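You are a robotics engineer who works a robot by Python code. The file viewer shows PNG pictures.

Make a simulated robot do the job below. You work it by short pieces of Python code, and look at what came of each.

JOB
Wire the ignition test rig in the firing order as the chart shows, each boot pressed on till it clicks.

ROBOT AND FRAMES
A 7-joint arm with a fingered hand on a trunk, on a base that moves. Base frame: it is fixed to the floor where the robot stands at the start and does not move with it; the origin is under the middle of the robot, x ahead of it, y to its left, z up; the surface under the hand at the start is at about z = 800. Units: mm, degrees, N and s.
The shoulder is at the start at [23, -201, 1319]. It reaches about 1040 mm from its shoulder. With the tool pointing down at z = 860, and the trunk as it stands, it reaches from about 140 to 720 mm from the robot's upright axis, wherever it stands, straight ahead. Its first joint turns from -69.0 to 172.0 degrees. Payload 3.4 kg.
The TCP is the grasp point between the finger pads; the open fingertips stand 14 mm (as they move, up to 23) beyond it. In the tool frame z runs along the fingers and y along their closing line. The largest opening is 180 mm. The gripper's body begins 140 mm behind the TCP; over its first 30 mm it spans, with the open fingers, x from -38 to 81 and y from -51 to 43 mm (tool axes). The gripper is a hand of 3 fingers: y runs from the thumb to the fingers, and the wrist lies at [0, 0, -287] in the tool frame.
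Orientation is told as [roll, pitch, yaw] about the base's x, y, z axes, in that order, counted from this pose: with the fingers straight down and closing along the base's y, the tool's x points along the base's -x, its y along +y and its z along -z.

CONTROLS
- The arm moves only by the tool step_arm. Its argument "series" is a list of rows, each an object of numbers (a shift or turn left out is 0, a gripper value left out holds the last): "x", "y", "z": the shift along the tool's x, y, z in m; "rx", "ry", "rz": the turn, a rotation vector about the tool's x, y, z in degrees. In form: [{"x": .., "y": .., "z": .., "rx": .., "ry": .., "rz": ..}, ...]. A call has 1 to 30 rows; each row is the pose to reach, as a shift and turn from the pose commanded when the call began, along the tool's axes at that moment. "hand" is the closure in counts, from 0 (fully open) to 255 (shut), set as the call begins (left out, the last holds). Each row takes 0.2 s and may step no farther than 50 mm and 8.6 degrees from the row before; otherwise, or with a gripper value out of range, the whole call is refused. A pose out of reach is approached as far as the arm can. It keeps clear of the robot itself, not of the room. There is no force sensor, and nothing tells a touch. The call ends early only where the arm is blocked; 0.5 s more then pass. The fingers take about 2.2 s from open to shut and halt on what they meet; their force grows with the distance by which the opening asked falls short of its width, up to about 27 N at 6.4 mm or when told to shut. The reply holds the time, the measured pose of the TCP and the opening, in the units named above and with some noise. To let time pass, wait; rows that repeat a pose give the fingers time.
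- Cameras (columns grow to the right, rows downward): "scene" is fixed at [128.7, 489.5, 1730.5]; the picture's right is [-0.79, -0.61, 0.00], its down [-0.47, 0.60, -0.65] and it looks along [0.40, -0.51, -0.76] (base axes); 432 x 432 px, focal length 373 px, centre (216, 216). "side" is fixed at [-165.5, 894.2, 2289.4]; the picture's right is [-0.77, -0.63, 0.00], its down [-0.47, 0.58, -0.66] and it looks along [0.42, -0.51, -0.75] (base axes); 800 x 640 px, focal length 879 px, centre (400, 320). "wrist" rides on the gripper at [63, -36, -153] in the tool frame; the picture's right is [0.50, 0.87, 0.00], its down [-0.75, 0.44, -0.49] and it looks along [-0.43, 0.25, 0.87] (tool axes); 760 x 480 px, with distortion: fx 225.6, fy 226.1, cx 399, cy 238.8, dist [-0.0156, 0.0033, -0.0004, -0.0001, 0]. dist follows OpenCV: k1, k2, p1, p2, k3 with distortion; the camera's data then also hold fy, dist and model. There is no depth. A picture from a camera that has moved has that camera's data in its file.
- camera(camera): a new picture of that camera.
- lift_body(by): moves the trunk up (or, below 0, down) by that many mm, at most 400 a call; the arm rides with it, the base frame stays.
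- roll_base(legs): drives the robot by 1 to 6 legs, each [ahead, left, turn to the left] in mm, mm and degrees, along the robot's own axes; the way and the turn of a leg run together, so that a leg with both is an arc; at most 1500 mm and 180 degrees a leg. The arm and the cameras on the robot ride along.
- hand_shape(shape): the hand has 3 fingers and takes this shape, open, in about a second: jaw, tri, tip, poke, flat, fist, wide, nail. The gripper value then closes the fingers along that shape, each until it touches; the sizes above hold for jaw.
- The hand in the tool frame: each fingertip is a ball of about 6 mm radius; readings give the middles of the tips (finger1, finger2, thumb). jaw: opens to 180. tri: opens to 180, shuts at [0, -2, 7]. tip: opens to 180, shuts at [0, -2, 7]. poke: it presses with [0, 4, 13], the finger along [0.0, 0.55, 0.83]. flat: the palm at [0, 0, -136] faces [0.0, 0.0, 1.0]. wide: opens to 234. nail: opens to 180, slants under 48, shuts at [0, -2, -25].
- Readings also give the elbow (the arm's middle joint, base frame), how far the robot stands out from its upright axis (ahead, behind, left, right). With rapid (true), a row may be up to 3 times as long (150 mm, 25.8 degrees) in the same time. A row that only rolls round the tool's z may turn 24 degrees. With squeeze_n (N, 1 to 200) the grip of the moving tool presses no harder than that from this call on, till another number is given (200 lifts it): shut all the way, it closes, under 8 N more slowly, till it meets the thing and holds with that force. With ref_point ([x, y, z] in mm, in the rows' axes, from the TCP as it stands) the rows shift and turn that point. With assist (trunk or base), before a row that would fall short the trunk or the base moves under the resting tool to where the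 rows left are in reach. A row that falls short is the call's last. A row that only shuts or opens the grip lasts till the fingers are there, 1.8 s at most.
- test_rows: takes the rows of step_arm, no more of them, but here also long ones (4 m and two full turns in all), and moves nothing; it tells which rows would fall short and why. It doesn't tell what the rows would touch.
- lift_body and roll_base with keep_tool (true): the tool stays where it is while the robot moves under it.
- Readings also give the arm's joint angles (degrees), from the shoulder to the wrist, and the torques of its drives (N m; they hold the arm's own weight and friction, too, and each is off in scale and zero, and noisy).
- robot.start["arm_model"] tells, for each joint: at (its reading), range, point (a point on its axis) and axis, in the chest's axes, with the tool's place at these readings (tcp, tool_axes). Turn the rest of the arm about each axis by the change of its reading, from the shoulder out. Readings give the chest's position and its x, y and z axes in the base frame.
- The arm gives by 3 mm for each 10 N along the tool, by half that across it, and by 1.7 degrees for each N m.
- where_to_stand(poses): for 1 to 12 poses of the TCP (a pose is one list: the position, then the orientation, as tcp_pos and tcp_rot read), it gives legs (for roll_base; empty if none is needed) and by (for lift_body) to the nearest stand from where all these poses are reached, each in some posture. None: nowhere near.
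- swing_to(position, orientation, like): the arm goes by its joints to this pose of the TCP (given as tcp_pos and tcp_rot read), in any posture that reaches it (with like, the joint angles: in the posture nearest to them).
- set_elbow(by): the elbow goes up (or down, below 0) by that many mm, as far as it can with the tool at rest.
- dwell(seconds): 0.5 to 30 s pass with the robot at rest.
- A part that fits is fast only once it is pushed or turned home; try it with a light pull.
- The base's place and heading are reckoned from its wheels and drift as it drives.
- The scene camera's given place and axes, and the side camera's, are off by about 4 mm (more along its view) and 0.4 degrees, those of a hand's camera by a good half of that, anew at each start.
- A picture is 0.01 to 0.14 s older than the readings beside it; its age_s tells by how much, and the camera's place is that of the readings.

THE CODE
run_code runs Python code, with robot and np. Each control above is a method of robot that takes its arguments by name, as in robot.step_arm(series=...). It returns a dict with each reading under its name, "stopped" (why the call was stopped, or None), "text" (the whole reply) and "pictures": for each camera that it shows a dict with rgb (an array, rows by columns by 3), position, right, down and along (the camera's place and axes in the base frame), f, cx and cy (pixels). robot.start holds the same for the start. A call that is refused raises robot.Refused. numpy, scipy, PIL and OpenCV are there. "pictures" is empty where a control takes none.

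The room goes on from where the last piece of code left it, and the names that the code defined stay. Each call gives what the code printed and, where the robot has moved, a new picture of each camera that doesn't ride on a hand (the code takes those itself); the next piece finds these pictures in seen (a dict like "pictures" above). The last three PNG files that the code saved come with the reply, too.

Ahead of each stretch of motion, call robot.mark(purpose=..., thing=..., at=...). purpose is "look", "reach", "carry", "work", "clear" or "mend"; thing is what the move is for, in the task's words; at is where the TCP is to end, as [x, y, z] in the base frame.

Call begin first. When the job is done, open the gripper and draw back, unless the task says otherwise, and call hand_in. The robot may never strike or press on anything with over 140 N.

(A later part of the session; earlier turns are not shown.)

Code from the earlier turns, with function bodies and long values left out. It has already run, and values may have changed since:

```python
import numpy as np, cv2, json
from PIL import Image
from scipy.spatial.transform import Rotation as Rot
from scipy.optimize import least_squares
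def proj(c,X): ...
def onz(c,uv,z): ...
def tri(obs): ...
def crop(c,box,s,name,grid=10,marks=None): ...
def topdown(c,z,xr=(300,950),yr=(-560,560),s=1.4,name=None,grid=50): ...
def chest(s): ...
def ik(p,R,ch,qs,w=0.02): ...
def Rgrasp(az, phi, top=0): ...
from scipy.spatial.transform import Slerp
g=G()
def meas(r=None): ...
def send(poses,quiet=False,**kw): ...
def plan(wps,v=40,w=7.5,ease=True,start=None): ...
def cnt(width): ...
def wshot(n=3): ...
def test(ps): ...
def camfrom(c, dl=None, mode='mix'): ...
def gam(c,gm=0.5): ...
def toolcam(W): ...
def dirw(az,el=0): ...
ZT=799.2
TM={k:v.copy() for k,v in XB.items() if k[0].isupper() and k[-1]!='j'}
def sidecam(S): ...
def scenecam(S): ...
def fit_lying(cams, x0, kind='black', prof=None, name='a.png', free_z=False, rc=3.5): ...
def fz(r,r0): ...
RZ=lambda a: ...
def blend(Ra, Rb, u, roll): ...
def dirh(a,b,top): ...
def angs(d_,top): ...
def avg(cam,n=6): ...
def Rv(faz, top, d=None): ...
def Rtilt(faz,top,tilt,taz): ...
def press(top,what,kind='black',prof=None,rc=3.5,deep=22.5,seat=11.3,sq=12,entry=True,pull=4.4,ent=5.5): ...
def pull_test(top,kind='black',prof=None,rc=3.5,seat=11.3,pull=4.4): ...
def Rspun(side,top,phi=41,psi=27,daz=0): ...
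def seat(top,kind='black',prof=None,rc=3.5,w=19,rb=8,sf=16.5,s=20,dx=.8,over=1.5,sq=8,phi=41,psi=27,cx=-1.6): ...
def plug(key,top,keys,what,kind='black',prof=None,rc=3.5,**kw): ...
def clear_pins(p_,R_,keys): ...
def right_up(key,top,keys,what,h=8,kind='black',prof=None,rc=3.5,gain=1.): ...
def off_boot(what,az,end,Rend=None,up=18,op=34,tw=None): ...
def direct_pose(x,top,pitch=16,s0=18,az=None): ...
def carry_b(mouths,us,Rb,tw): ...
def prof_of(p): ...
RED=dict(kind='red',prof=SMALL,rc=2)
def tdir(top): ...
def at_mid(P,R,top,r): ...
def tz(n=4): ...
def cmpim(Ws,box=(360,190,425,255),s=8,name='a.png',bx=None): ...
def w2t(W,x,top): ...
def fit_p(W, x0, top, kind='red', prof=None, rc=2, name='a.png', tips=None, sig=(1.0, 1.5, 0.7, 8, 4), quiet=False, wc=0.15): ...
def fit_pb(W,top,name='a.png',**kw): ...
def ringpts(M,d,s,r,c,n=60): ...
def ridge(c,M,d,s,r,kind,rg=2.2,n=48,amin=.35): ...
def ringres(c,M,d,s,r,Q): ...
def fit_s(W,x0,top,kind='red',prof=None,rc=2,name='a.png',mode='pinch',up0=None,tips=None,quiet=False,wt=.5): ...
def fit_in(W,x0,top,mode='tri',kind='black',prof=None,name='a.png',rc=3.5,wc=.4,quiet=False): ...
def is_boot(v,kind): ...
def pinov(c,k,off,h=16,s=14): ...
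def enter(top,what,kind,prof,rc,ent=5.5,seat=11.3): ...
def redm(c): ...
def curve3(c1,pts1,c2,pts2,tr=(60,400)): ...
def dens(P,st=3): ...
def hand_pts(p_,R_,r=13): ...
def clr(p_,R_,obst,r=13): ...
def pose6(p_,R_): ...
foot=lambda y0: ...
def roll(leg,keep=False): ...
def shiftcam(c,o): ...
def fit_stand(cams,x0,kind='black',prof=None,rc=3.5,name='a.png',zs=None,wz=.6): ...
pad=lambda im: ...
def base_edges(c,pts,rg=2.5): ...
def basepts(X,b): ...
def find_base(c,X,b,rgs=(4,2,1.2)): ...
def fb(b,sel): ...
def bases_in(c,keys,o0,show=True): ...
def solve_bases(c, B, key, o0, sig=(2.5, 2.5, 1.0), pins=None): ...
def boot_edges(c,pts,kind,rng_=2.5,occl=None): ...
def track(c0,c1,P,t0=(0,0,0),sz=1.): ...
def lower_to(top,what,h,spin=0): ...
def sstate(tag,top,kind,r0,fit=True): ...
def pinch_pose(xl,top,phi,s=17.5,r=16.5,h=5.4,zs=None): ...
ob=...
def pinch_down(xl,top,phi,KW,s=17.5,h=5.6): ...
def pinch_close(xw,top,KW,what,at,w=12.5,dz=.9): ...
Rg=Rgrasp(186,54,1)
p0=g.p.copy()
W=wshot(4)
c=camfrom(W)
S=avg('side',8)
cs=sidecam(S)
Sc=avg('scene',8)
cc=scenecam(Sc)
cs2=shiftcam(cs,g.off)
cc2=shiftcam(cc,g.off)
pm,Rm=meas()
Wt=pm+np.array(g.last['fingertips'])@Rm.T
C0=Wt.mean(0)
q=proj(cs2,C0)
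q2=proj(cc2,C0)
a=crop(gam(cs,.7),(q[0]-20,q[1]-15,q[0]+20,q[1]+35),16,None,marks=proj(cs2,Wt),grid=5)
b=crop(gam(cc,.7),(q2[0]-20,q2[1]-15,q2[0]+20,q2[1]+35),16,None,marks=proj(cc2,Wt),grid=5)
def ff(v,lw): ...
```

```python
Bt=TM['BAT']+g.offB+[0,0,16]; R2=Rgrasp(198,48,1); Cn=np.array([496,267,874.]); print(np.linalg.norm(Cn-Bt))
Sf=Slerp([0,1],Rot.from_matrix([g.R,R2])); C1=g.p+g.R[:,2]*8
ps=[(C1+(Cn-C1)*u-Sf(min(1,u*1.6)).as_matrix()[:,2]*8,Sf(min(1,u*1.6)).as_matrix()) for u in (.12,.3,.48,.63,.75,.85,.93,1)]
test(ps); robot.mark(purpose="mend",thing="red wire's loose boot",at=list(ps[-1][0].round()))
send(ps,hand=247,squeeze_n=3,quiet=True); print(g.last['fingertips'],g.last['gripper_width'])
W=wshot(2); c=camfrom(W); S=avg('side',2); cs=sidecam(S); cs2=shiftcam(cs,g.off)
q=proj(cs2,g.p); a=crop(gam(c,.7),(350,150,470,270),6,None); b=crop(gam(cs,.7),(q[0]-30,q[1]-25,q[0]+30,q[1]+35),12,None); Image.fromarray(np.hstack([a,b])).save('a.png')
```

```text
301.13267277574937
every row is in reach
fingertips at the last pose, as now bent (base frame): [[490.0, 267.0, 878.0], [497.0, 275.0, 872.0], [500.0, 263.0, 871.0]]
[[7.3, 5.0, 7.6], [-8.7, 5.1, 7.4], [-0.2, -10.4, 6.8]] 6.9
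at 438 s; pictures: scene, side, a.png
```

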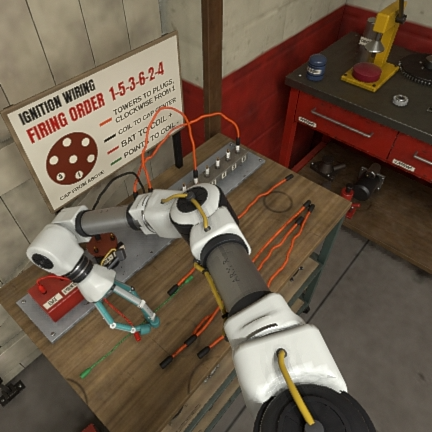

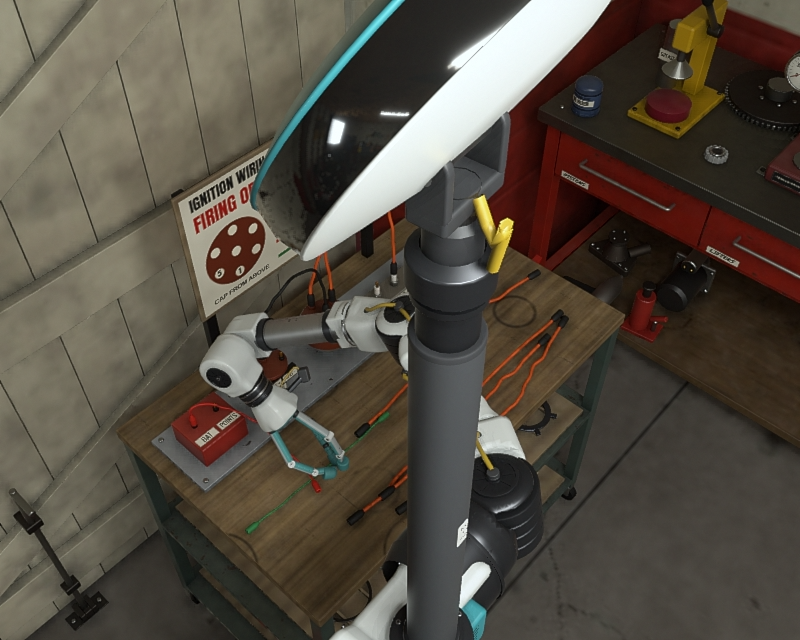

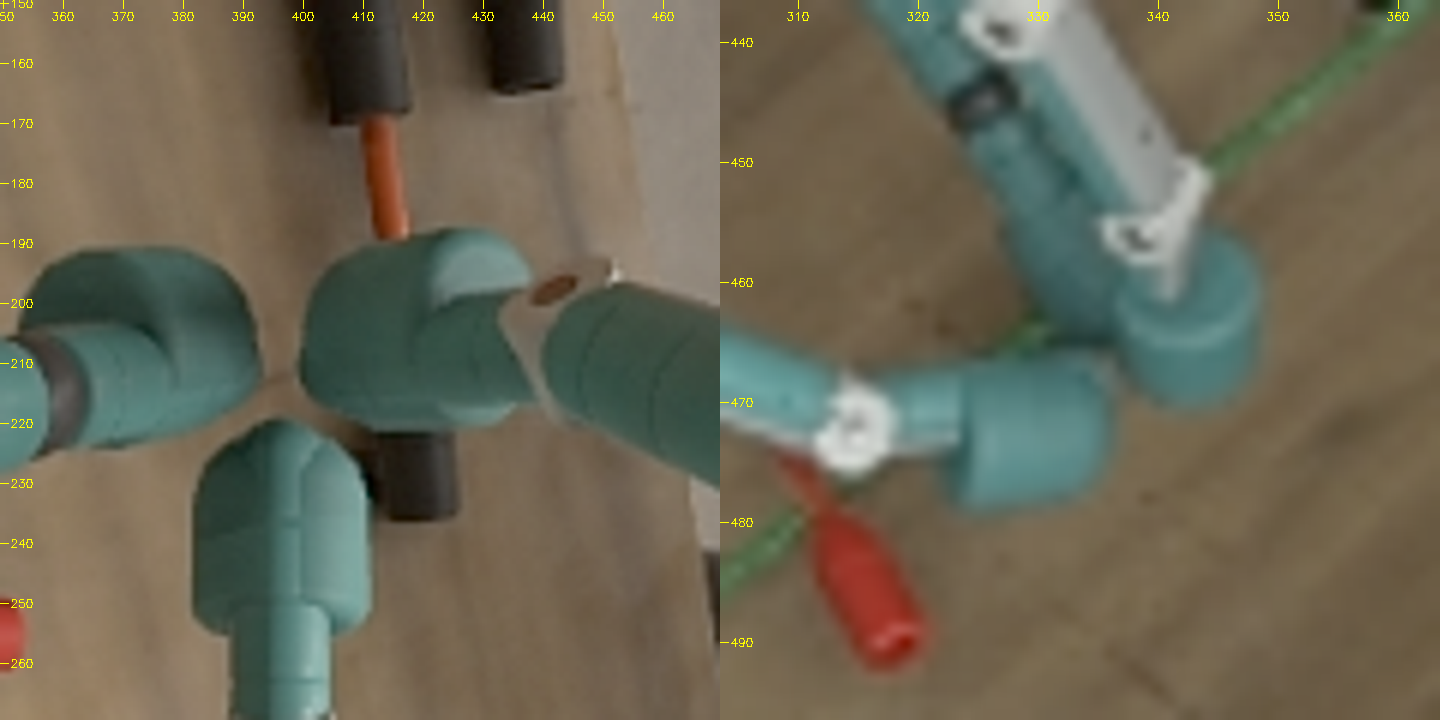

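```python
W=wshot(5); c=camfrom(W); S=avg('side',6); cs=sidecam(S); cs2=shiftcam(cs,g.off)
m,t_=onz(cs2,(317.5,490),805.3),onz(cs2,(311.7,479),805.5); print(m.round(1),t_.round(1))
xl=fit_stand([c,cs2],[*m,np.degrees(np.arctan2(*(m-t_)[[1,0]])),0],**RED)
crop(gam(c,.7),(240,170,420,350),5,'b.png',grid=20);
topdown(gam(c,.7),801.2,xr=(470,640),yr=(220,480),s=4,name='c.png',grid=20);
```

```text
[519.3 302.2 805.3] [544.7 291.4 805.5]
mouth [517.5 301.2 804.6] az,el [155.2 -10.1] tail [541.9 289.9 809.5] [57, 30]
at 438 s; pictures: a.png, b.png, c.png
```

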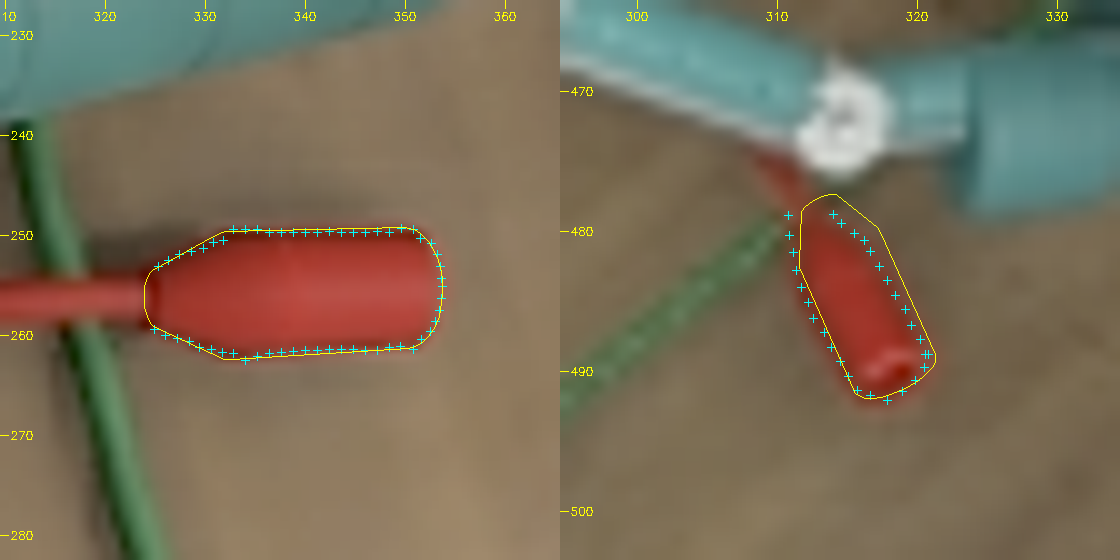

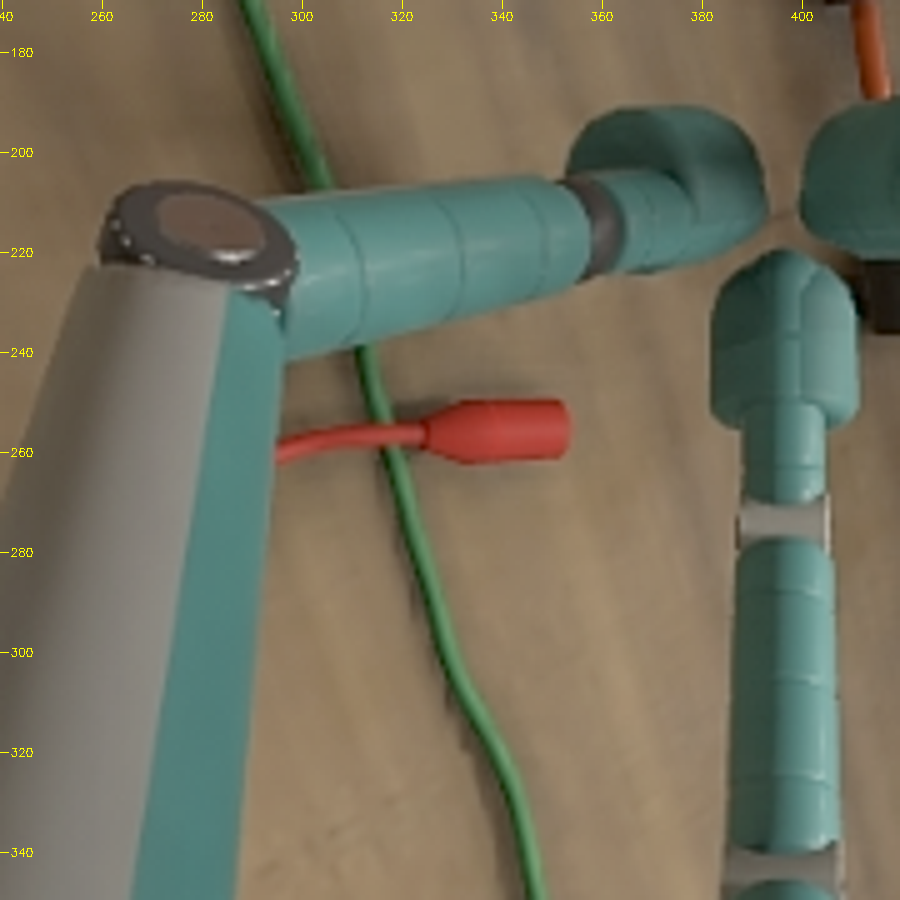

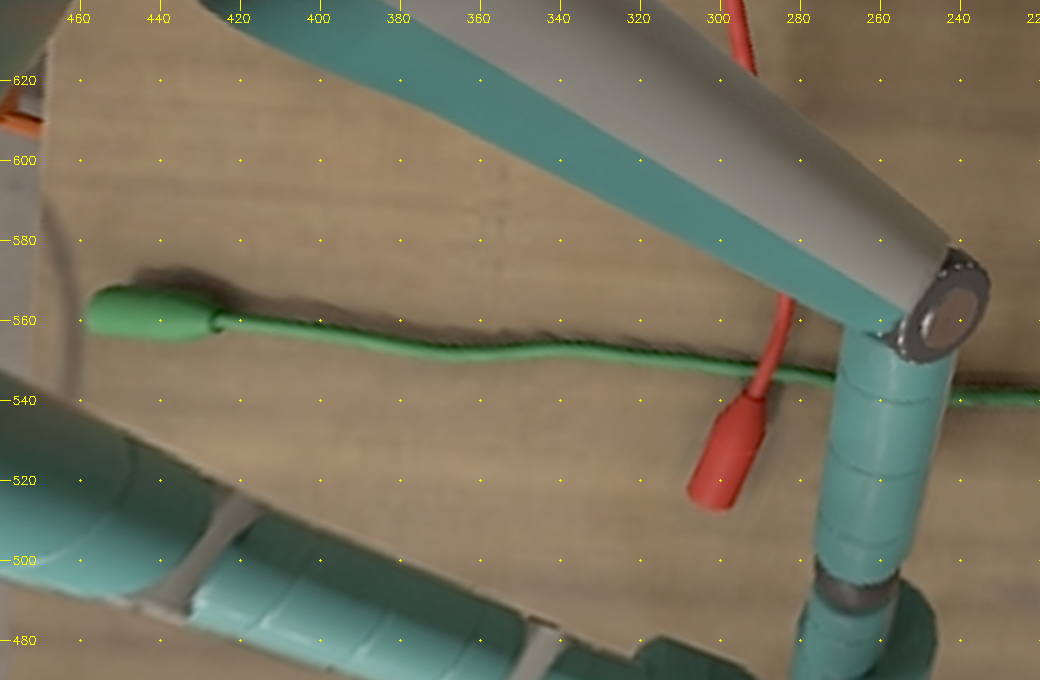

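```python
xl=np.array([518,301.5,805.3,156,0.]); PH=44
def pinch_pose(xl,top,phi,s=17.5,r=16.5,h=5.4,zs=None,az=None):
    zs=ZT if zs is None else zs; az=xl[3] if az is None else az; R_=Rgrasp(az,phi,top); fw=(r-12)/2*np.sin(np.radians(phi))
    return at_mid(np.r_[(xl[:3]-dirw(xl[3])*s-dirw(az)*fw)[:2],zs+h],R_,top,r)
pg,Rg=pinch_pose(xl,1,PH,s=13,h=5.8,az=165); Sf=Slerp([0,1],Rot.from_matrix([g.R,Rg]))
ps=plan([(pg+[-9,-6,36],Sf(.6).as_matrix()),(pg+[-5,0,12],Rg),(pg+[-3,0,2.5],Rg),(pg,Rg)],14,7)
ob['wire']=(dens([(543,290,806),(565,283,808),(600,285,826),(648,290,854),(683,298,871),(730,312,900)]),2); ob['boot']=(dens([xl[:3],xl[:3]-dirw(156)*21],1),6.07)
cl=[clr(p_,R_,ob,16.5) for p_,R_ in ps]; print({k:min(c_[k] for c_ in cl) for k in cl[0]},len(ps)); r=test(ps)
def pinch_look(xl,top,KW,r0):
    F=fz(g.last,r0); W=wshot(3); c=camfrom(W); g.Wo=W
    x=fit_lying([c],xl,name='a.png',**KW); b=w2t(W,x,top); M_,d_=b[:3],dirh(b[3],b[4],top); tp=np.array(g.last['fingertips']); la=RZ(120*top)@np.array([1.,0,0]); up=np.cross(d_,la); up*=np.sign(up@tdir(top))/np.linalg.norm(up)
    print('F',F.round(1),'err',(W['tp']-W['cp']).round(1),'in tool',b.round(1),'tips: s',(-(tp-M_)@d_).round(1),'side',((tp-M_)@np.cross(up,d_)).round(1),'up',((tp-M_)@up).round(1),'z',((W['tp']+tp@W['tR'].T)[:,2]-ZT).round(1)); crop(gam(c,.7),(320,160,470,290),6,'b.png',grid=0); return x
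if 'every row' in r['text']:
    robot.mark(purpose="mend",thing="red wire's loose boot",at=list(pg.round())); r0=g.last
    send(ps,hand=cnt(21),squeeze_n=4,quiet=True); xw=pinch_look(xl,1,RED,r0); print(g.last['joint angles'])
```

```text
{'box': (57.3, 'p'), 'wire': (7.4, 't'), 'coil': (34.2, 'p'), 'boot': (1.3, '2')} 8
every row is in reach
fingertips at the last pose, as now bent (base frame): [[520.0, 300.0, 818.0], [532.0, 305.0, 808.0], [528.0, 289.0, 807.0]]
mouth [518.4 303.  805.1] az,el [154.2  -0.4] tail [543.  291.  805.3] [53]
F [-0.6  2.   5.1] err [2.  2.1 1.7] in tool [ 0.3  2.8 18.4 43.5 10.8] tips: s [-1.6 12.4 16.4] side [  2.2 -15.1  11.7] up [19.5  0.6  1.6] z [26.3  7.5  8.5]
[66.6, 28.9, -99.5, 27.7, -71.8, 106.8, 71.4]
at 440 s; pictures: scene, side, a.png, b.png
```

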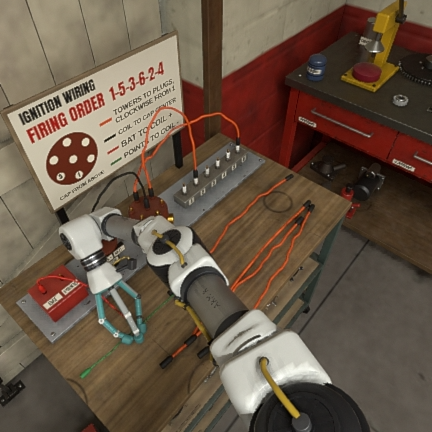

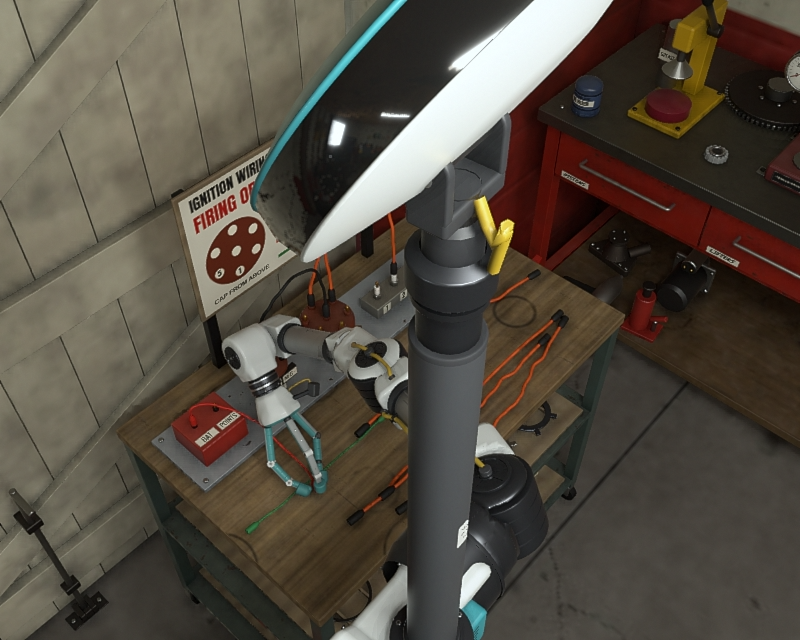

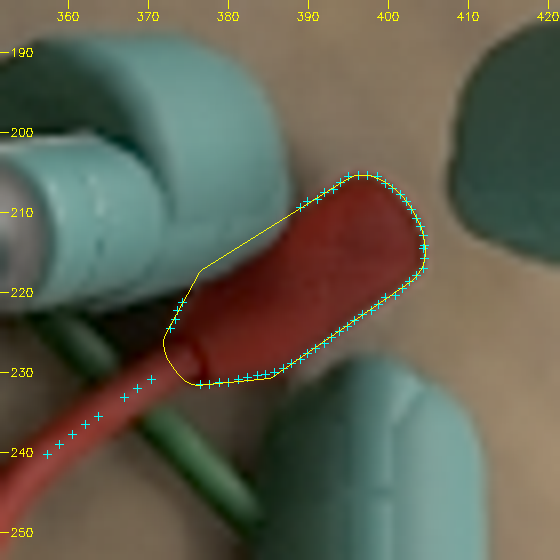

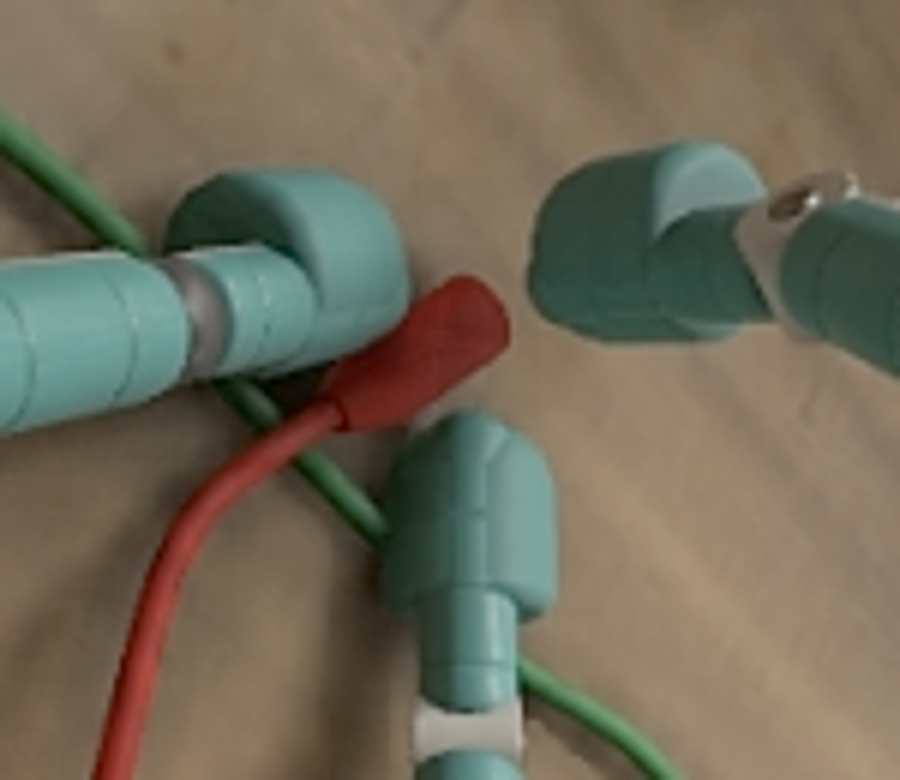

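```python
def pinch_close(xw,top,KW,what,at,w=13,dz=.9,back=1.,sh=(0,0,0)):
    p0=g.p+np.array(sh,float); R_=g.R.copy()
    send([(p0+[0,0,z],R_) for z in (.5,.3,-dz*.4,-dz,-dz)],hand=cnt(w),squeeze_n=4,quiet=True)
    Wp=wshot(2); g.Wp=Wp; tp0=g.last['fingertips']; w0=g.last['gripper_width']
    robot.mark(purpose="carry",thing=what,at=at); p0=g.p.copy(); m=R_[:,2]*[1,1,0]; m/=np.linalg.norm(m); az=np.degrees(np.arctan2(m[1],m[0])); ph=np.degrees(np.arcsin(-R_[2,2]))
    send([(p0-m*dy*back+[0,0,z],Rgrasp(az,ph+dp,top)) for dy,z,dp in ((0,3,0),(0,7,0),(1,16,2),(3,29,6),(6,42,11))],quiet=True)
    W=wshot(2); g.W1=W; x=fit_lying([camfrom(Wp)],xw,name=None,**KW); g.b0=w2t(Wp,x,top); print('b0',g.b0.round(1),tp0,w0)
    g.mode='pinch'; g.up0=1.5; i1=fit_s(Wp,g.b0,top,KW['kind'],up0=g.up0,name=None,tips=tp0); i2=fit_s(W,g.bx,top,KW['kind'],up0=g.up0,name=None); print(g.last['fingertips'],g.last['gripper_width'],g.last['t']); Image.fromarray(np.hstack([i1,i2])).save('a.png')
pinch_close(xw,1,RED,"red wire's boot to coil +",[735,220,970],sh=(.6,-.3,0))
```

```text
mouth [518.5 302.9 805.3] az,el [158.7   0.1] tail [544.1 292.9 805.2] [24]
b0 [ 1.7  4.3 18.6 44.2  6.5] [[6.9, 3.9, 6.4], [-11.4, 7.9, 6.4], [-0.1, -11.0, 6.3]] 13.7
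M [ 1.13  4.22 19.14] p,y [42.2  6.9] sd [1.  0.3 0.7 3.5 1.3] n 30 8 7 rms 0.2 s [ 6.5 14.2 16.7] dist [12.4 11.4 10.9] up [12.1  1.9  2.2]
M [ 3.77  5.04 15.71] p,y [59.7  8.8] sd [0.9 0.2 1.  3.8 1.3] n 31 7 6 rms 0.2 s [ 3.2 13.2 16.1] dist [ 9.4 10.9 11.1] up [9.1 1.9 1.1]
[[6.9, 3.9, 6.4], [-10.7, 6.6, 6.6], [0.3, -12.4, 7.6]] 12.3 443.4
at 444 s; pictures: scene, side, a.png
```

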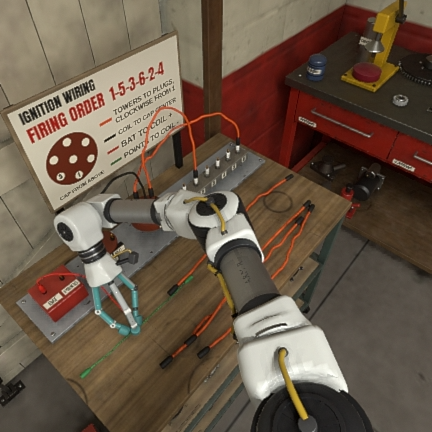

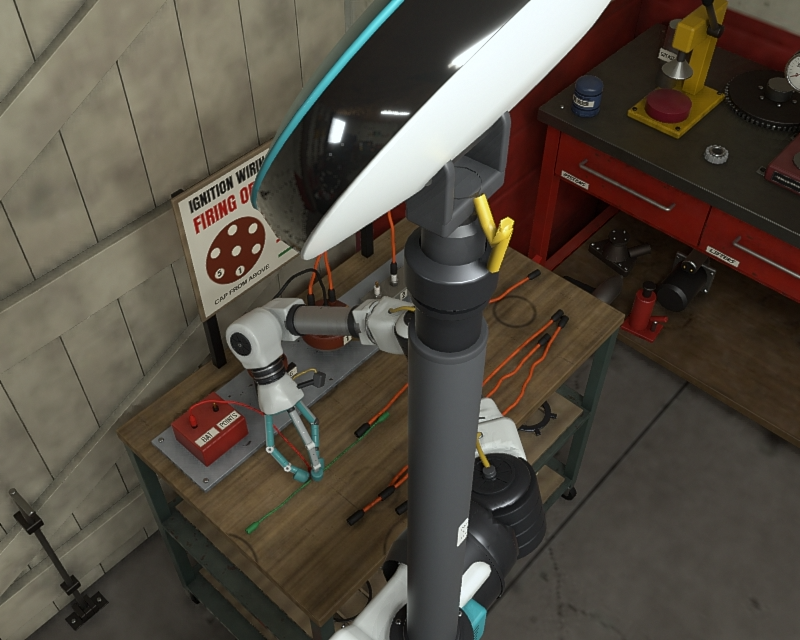

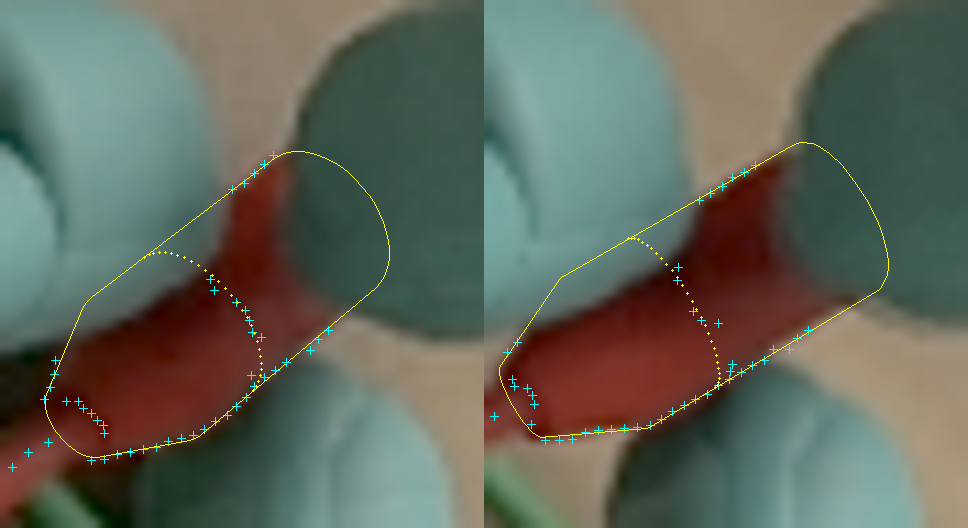

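```python
g.bx=np.array([3.1,4.8,16.8,54,8.]); g.M=g.bx[:3].copy(); g.d=dirh(54,8,1); print((g.p+g.R@g.M).round(),(g.R@g.d).round(2))
Rb=Rv(166,1); tw=np.degrees(Rot.from_matrix(g.R.T@Rb).as_rotvec()[2]); g.offC=np.array([0,-2.3,0.])
wps=carry_b([(575,288,858),(630,272,880),(672,256,920),(708,236,958),TM['CP']+g.offC+[-2,.5,30]],[.2,.52,.8,.96,1],Rb,tw); ps=plan(wps,17,5)
ob2={'K':g.ob['K'],'HT':g.ob['HT'],'coil':ob['coil'],'box':ob['box']}; cl=[clr(p_,R_,ob2,11) for p_,R_ in ps]; print({k:min(c_[k] for c_ in cl) for k in cl[0]},len(ps))
r=test(ps)
if 'every row' in r['text']:
    send(ps[:11],quiet=True); W=wshot(2); S=avg('side',1); print(g.last['fingertips'],g.last['gripper_width']); c=camfrom(W)
    crop(gam(c,.7),(250,130,520,340),4,'b.png',grid=0); crop(gam(toolcam(W),.6),(368,192,416,240),12,'a.png'); g.W1=W
```

```text
[524. 300. 846.] [-0.92  0.39 -0.02]
{'K': (32.4, 't'), 'HT': (38.4, 't'), 'coil': (39.6, '1'), 'box': (65.3, '2')} 22
every row is in reach
fingertips at the last pose, as now bent (base frame): [[730.0, 221.0, 953.0], [745.0, 228.0, 967.0], [736.0, 209.0, 970.0]]
[[10.9, 5.9, 6.8], [-11.3, 6.7, 6.6], [0.6, -13.0, 7.6]] 13.4
at 447 s; pictures: scene, side, b.png, a.png
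```

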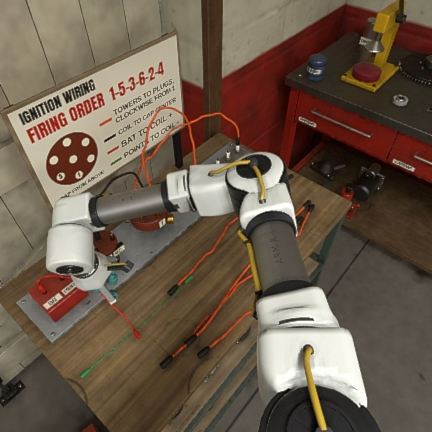

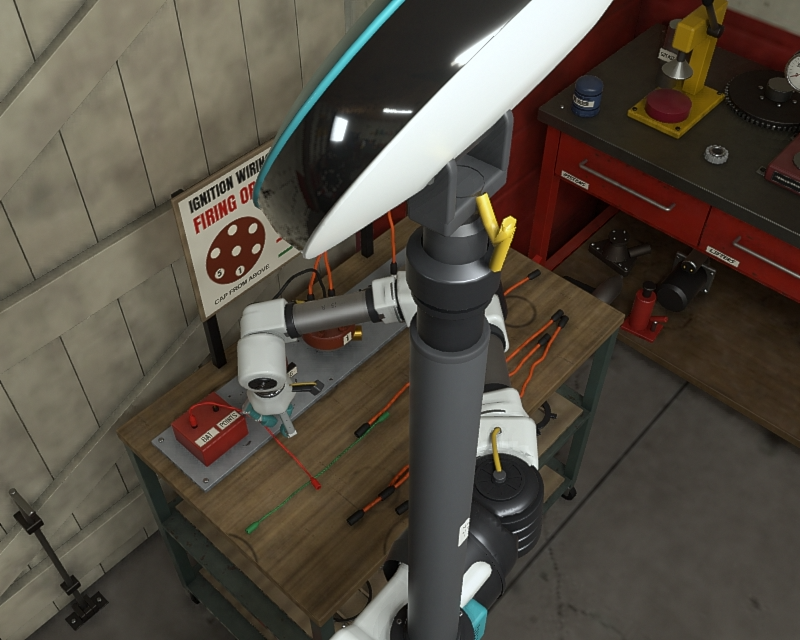

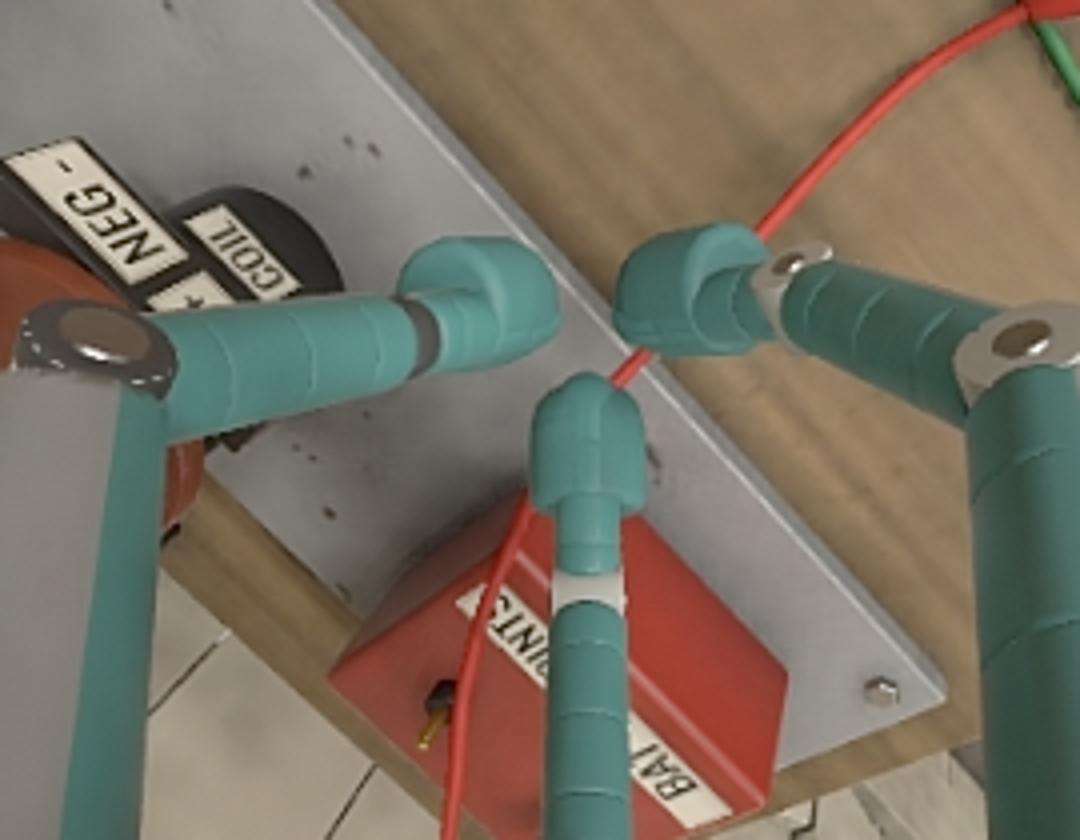

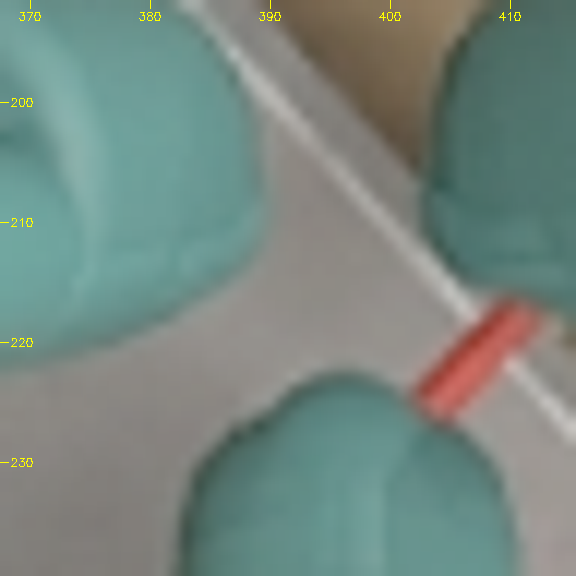

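```python
W=wshot(5); c=camfrom(W); S=avg('side',6); cs=sidecam(S); cs2=shiftcam(cs,g.off); g.Wa=W
crop(gam(c,.7),(380,100,560,260),5,'a.png',grid=10); crop(gam(cs,.7),(255,415,335,500),10,'b.png',grid=10); print(g.p.round(),g.last['joint angles'])
```

```text
[638. 269. 903.] [84.7, 53.4, -100.3, 93.4, -112.5, 75.5, 122.9]
at 447 s; pictures: a.png, b.png
```

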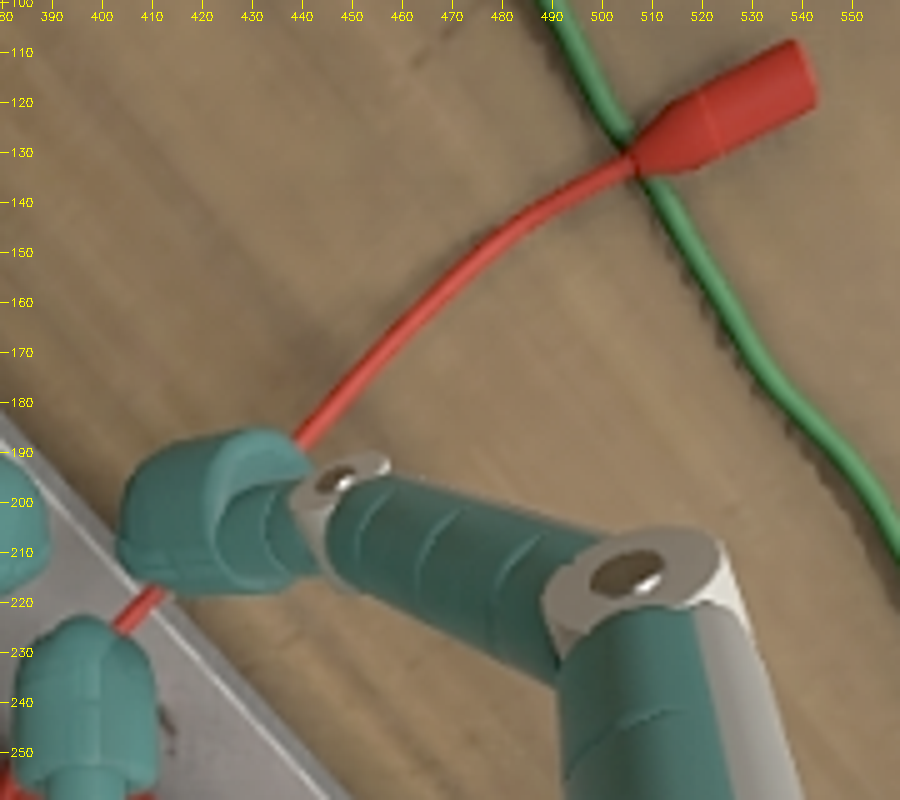

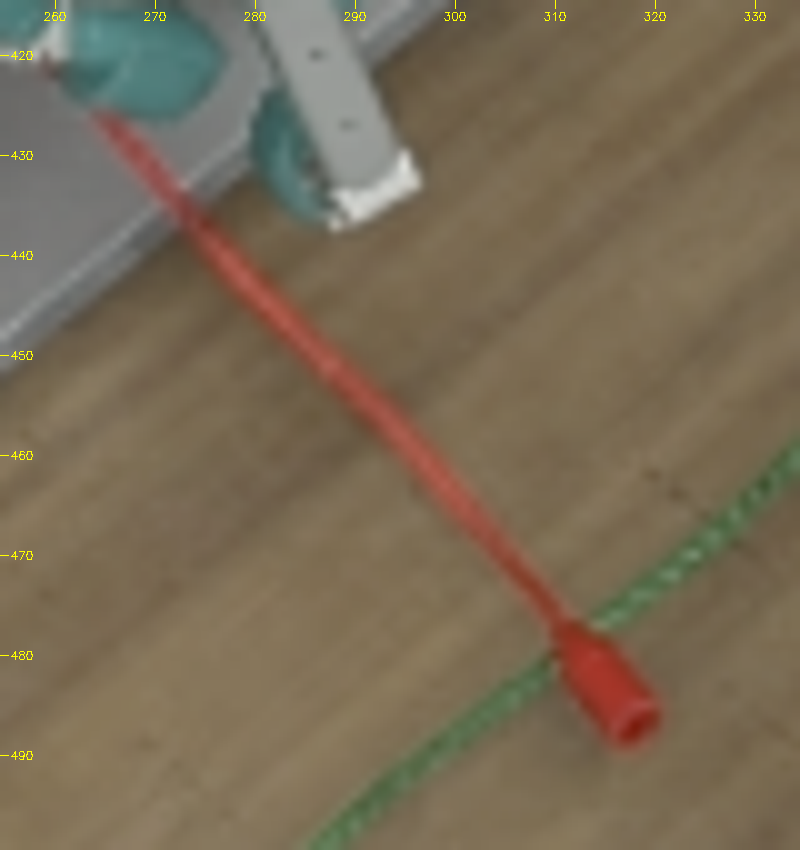

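```python
xl=fit_lying([c],[523,298,805.3,160,0],name=None,**RED)
d_=dirw(xl[3],xl[4]); o=np.mean([onz(cs,(318,486.7),805.3)-xl[:3],onz(cs,(311,477.3),805.3)-(xl[:3]-d_*27.4)],0); print('side offset',-o); cs2=shiftcam(cs,-o); g.soff=-o
Wr=curve3(c,[(505,132),(495,136.7),(485,143),(475,152),(465,162),(455,172),(441,187),(408,222)],cs2,[(311,477),(307,472),(303,467),(298,461.5),(293,456),(287,450.5),(280,443.5),(273,435.5),(265,426.5)],(150,350)); print(Wr.round(1))
print(np.r_[0,np.cumsum(np.linalg.norm(np.diff(Wr[:,:3],axis=0),axis=1))].round(1))
```

```text
mouth [521.8 298.3 804.5] az,el [162.7   0.4] tail [548.  290.1 804.4] [78]
side offset [-0.76410441 -1.86158587 -0.8542429 ]
[[549.3 289.4 802.    0. ]
 [557.6 286.5 800.2   0.1]
 [567.1 284.4 800.8   0.1]
 [578.2 283.6 806.1   0.1]
 [589.9 283.4 812.1   0.1]
 [601.9 283.3 817.3   0. ]
 [619.3 283.7 826.    0.1]
 [661.  284.4 848.2   0. ]]
[  0.    9.   18.8  31.1  44.3  57.3  76.8 124. ]
at 447 s; pictures: none, as the robot has not moved
```

```python
Pw=np.array([585,283.8,812.6]); ch=chest(g.last); q0_=np.array(g.last['joint angles'])
ob['wire']=(dens([(548,290,805),(567,284.7,804),(578,284,809),(590,283.7,815),(619,284,829),(661,285,851),(700,295,878),(735,312,902)]),2)
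for az,sp in ((190,-10),(195,-8),(195,-14),(200,-8)):
    Rg=Rgrasp(az,55,0)@RZ(sp); pg=Pw-Rg[:,2]*7; qs=q0_.copy(); qs[6]=160; q,e=ik(pg,Rg,ch,qs); print(az,sp,q.round(),round(e,1),[(pg+Rg@(dirw(a)*15+[0,0,7])).round(1) for a in (30,150)],clr(pg,Rg,ob,15))
Rg=Rgrasp(195,55,0)@RZ(-12); pg=Pw+[0,0,.5]-Rg[:,2]*7; tw=np.degrees(Rot.from_matrix(g.R.T@Rg).as_rotvec()[2]); print(tw)
wps=[(np.array([615,280,885.]),blend(g.R,Rg,(.6,.45),tw)),(pg+[4,1,34],blend(g.R,Rg,(1,.9),tw)),(pg+[1,0,12],Rg),(pg,Rg)]; ps=plan(wps,16,7.8)
cl=[clr(p_,R_,ob,15) for p_,R_ in ps]; print({k:min(c_[k] for c_ in cl) for k in cl[0]},len(ps)); q=q0_
for i,(p_,R_) in enumerate(ps):
    q,e=ik(p_,R_,ch,q)
    if i%3==0: print(q.round(),round(e,1))
r=test(ps)
```

```text
190 -10 [ 69.  25. -92.  30. -93. 103. 165.] 0.0 [array([586.7, 298.4, 809.7]), array([594.8, 273.9, 807.1])] {'box': (44.8, '2'), 'wire': (5.5, '2'), 'coil': (41.0, '2'), 'boot': (29.9, 't')}
195 -8 [ 70.  25. -94.  32. -94. 102. 164.] 0.0 [array([585.8, 298.4, 809.4]), array([595.4, 274.3, 807.3])] {'box': (41.4, '2'), 'wire': (5.2, '2'), 'coil': (44.6, '2'), 'boot': (30.3, 't')}
195 -14 [ 70.  25. -94.  32. -94. 102. 158.] 0.0 [array([584.5, 298.6, 810.2]), array([596. , 275.6, 806.6])] {'box': (37.4, '2'), 'wire': (4.6, '2'), 'coil': (46.4, '2'), 'boot': (31.3, 't')}
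200 -8 [ 70.  25. -95.  35. -95. 102. 162.] 0.0 [array([584.6, 298.4, 809.4]), array([596.2, 275.3, 807.3])] {'box': (37.7, '2'), 'wire': (4.0, '2'), 'coil': (49.2, '2'), 'boot': (31.1, 't')}
65.77276690805853
{'box': (38.9, '2'), 'wire': (0.6, '2'), 'coil': (44.2, '2'), 'boot': (31.1, 't')} 15
[  84.   52. -100.   91. -111.   77.  124.] 0.0
[  83.   45.  -99.   77. -101.   86.  132.] 0.0
[ 80.  38. -98.  62. -94.  94. 140.] 0.0
[ 76.  31. -99.  47. -91. 101. 152.] 0.0
[ 72.  26. -99.  34. -89. 102. 161.] 0.0
every row is in reach
fingertips at the last pose, as now bent (base frame): [[585.0, 297.0, 811.0], [595.0, 277.0, 809.0], [576.0, 279.0, 820.0]]
at 447 s; pictures: scene, side
```

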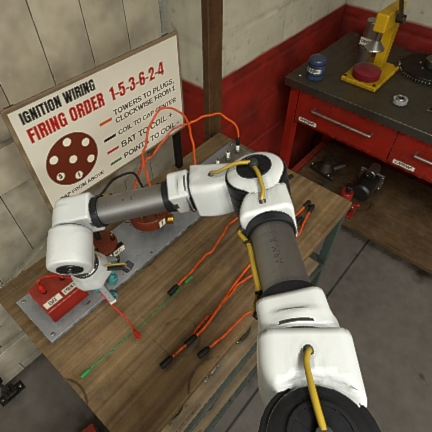

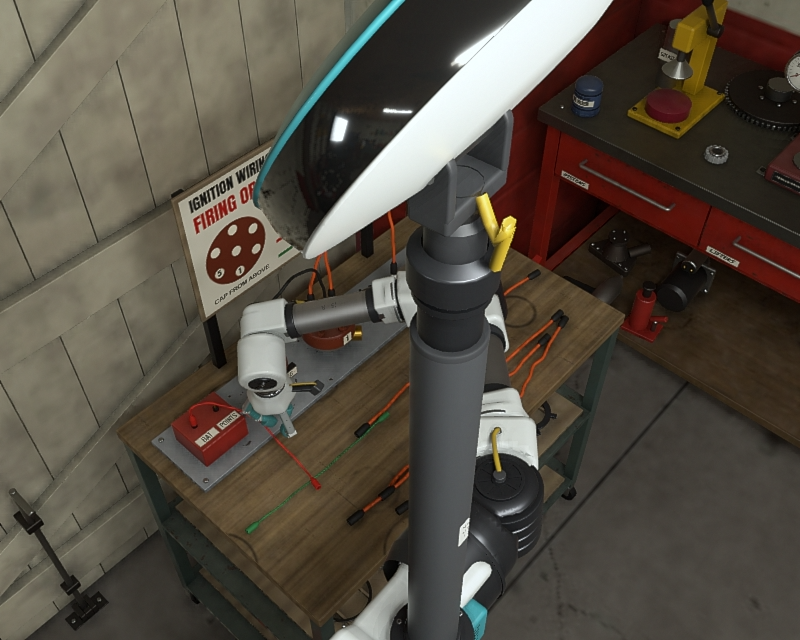

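```python
Rg=Rgrasp(189,55,0)@RZ(-11); pg=Pw+[0,0,.8]-Rg[:,2]*7; tw=np.degrees(Rot.from_matrix(g.R.T@Rg).as_rotvec()[2])
wps=[(np.array([615,278,885.]),blend(g.R,Rg,(.6,.5),tw)),(pg+[4,-2,34],blend(g.R,Rg,(1,.95),tw)),(pg+[1,-1.5,12],Rg),(pg,Rg)]; ps=plan(wps,16,7.8)
cl=[clr(p_,R_,ob,16) for p_,R_ in ps]; print({k:min(c_[k] for c_ in cl) for k in cl[0]},len(ps)); r=test(ps)
if 'every row' in r['text']:
    robot.mark(purpose="mend",thing="red wire by its loose boot",at=list(pg.round())); r0=g.last
    send(ps,hand=cnt(19),squeeze_n=8); print(fz(g.last,r0).round(1)); W=wshot(4); c=camfrom(W); S=avg('side',6); cs=sidecam(S); cs2=shiftcam(cs,g.soff); g.W9=W
    pm,Rm=meas(); Wt=pm+np.array(g.last['fingertips'])@Rm.T; print(Wt.round(1)); C0=Wt.mean(0)
    a=crop(gam(c,.7),(340,140,470,260),6,None,marks=proj(c,[C0,*Wt])); b=crop(gam(cs,.7),(270,440,330,495),13,None,marks=proj(cs2,[C0,*Wt])); Image.fromarray(np.hstack([a[:715],b[:715]])).save('a.png')
```

```text
{'box': (45.5, '2'), 'wire': (4.1, '2'), 'coil': (37.2, '2'), 'boot': (29.9, 't')} 16
every row is in reach
fingertips at the last pose, as now bent (base frame): [[587.0, 297.0, 811.0], [594.0, 276.0, 809.0], [576.0, 281.0, 821.0]]
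t 450.8 pos [590.1 284.8 819.3] err [1.1 0.4 0.2] rot [ 0.1 -0.2  0.1] w 19.1 stop None
  q [70.8, 25.6, -96.9, 31.9, -88.4, 101.5, 165.9] tau [28.72, 3.06, 5.9, 1.5, 0.98, 0.06, 0.13] elbow [427.7, 249.7, 1200.7] tips [[14.3, 8.2, 7.6], [-14.1, 8.1, 6.8], [0.1, -15.8, 7.7]] chest [78.6, 587.0, 1323.1]
[-1.2  2.5 -2.7]
[[587.7 300.2 810. ]
 [596.8 273.4 807.6]
 [573.6 279.2 821.8]]
at 451 s; pictures: scene, side, a.png
```

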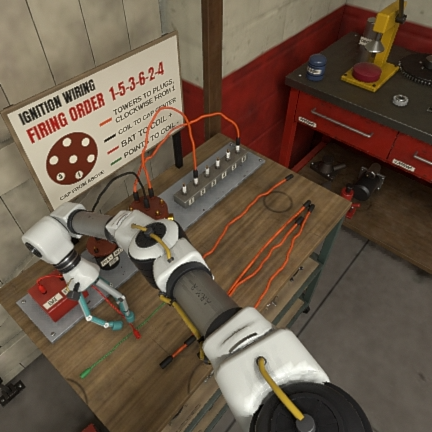

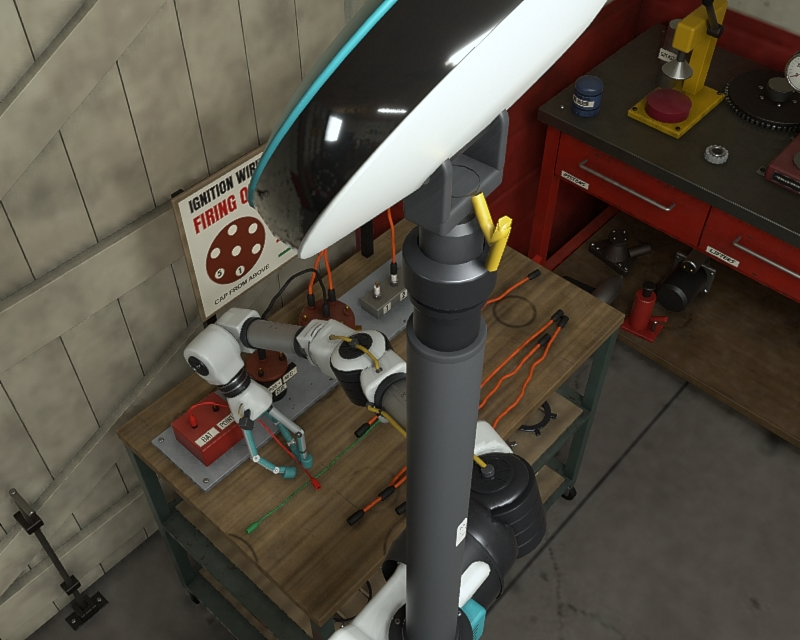

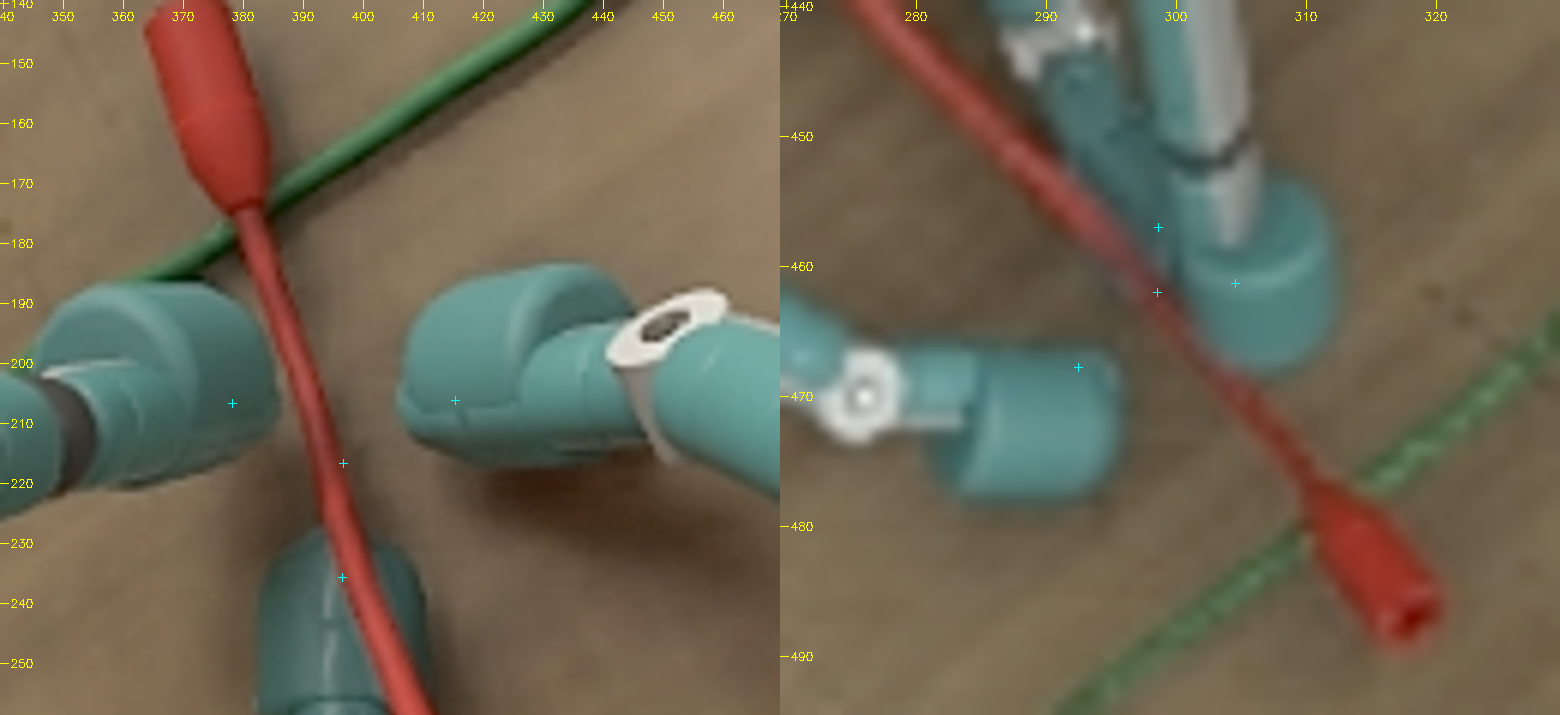

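```python
import inspect
S=avg('side',4); W=wshot(3); Sc=avg('scene',3)
Image.fromarray(S['rgb']).resize((1600,1280),Image.BICUBIC).save('a.png'); Image.fromarray(W['rgb']).resize((1520,960),Image.BICUBIC).save('b.png'); Image.fromarray(Sc['rgb']).resize((1296,1296),Image.BICUBIC).save('c.png')
print(g.last['text'] if 'text' in g.last else g.last); print(g.p,g.R)
```

```text
t: 450.8
tcp_pos: [590.1, 284.8, 819.3]
tcp_rot: [-34.3, 6.3, -71.8]
gripper_width: 19.1
shape: tri
fingertips: [[14.3, 8.2, 7.6], [-14.1, 8.1, 6.8], [0.1, -15.8, 7.7]]
joint angles: [70.8, 25.6, -96.9, 31.9, -88.4, 101.5, 165.9]
joint torques: [28.72, 3.06, 5.9, 1.5, 0.98, 0.06, 0.13]
elbow: [427.7, 249.7, 1200.7]
joints allow a turn about the tool's z of: [0.0, -330.0]
trunk travel left (down, up): [-429.0, 114.0]
robot x, y, heading: [70.0, 595.3, -0.7]
stands out: [747.0, 277.0, 269.0, 417.0]
chest position: [78.6, 587.0, 1323.1]
chest axes: [[0.9998, -0.015, -0.0114], [0.0151, 0.9999, 0.0042], [0.0113, -0.0044, 0.9999]]
[588.96560331 284.42808986 819.13406431] [[-0.30793757  0.76435298 -0.56651476]
 [ 0.94509077  0.31424907 -0.08972712]
 [ 0.10944354 -0.56303822 -0.81915204]]
at 451 s; pictures: a.png, b.png, c.png
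```

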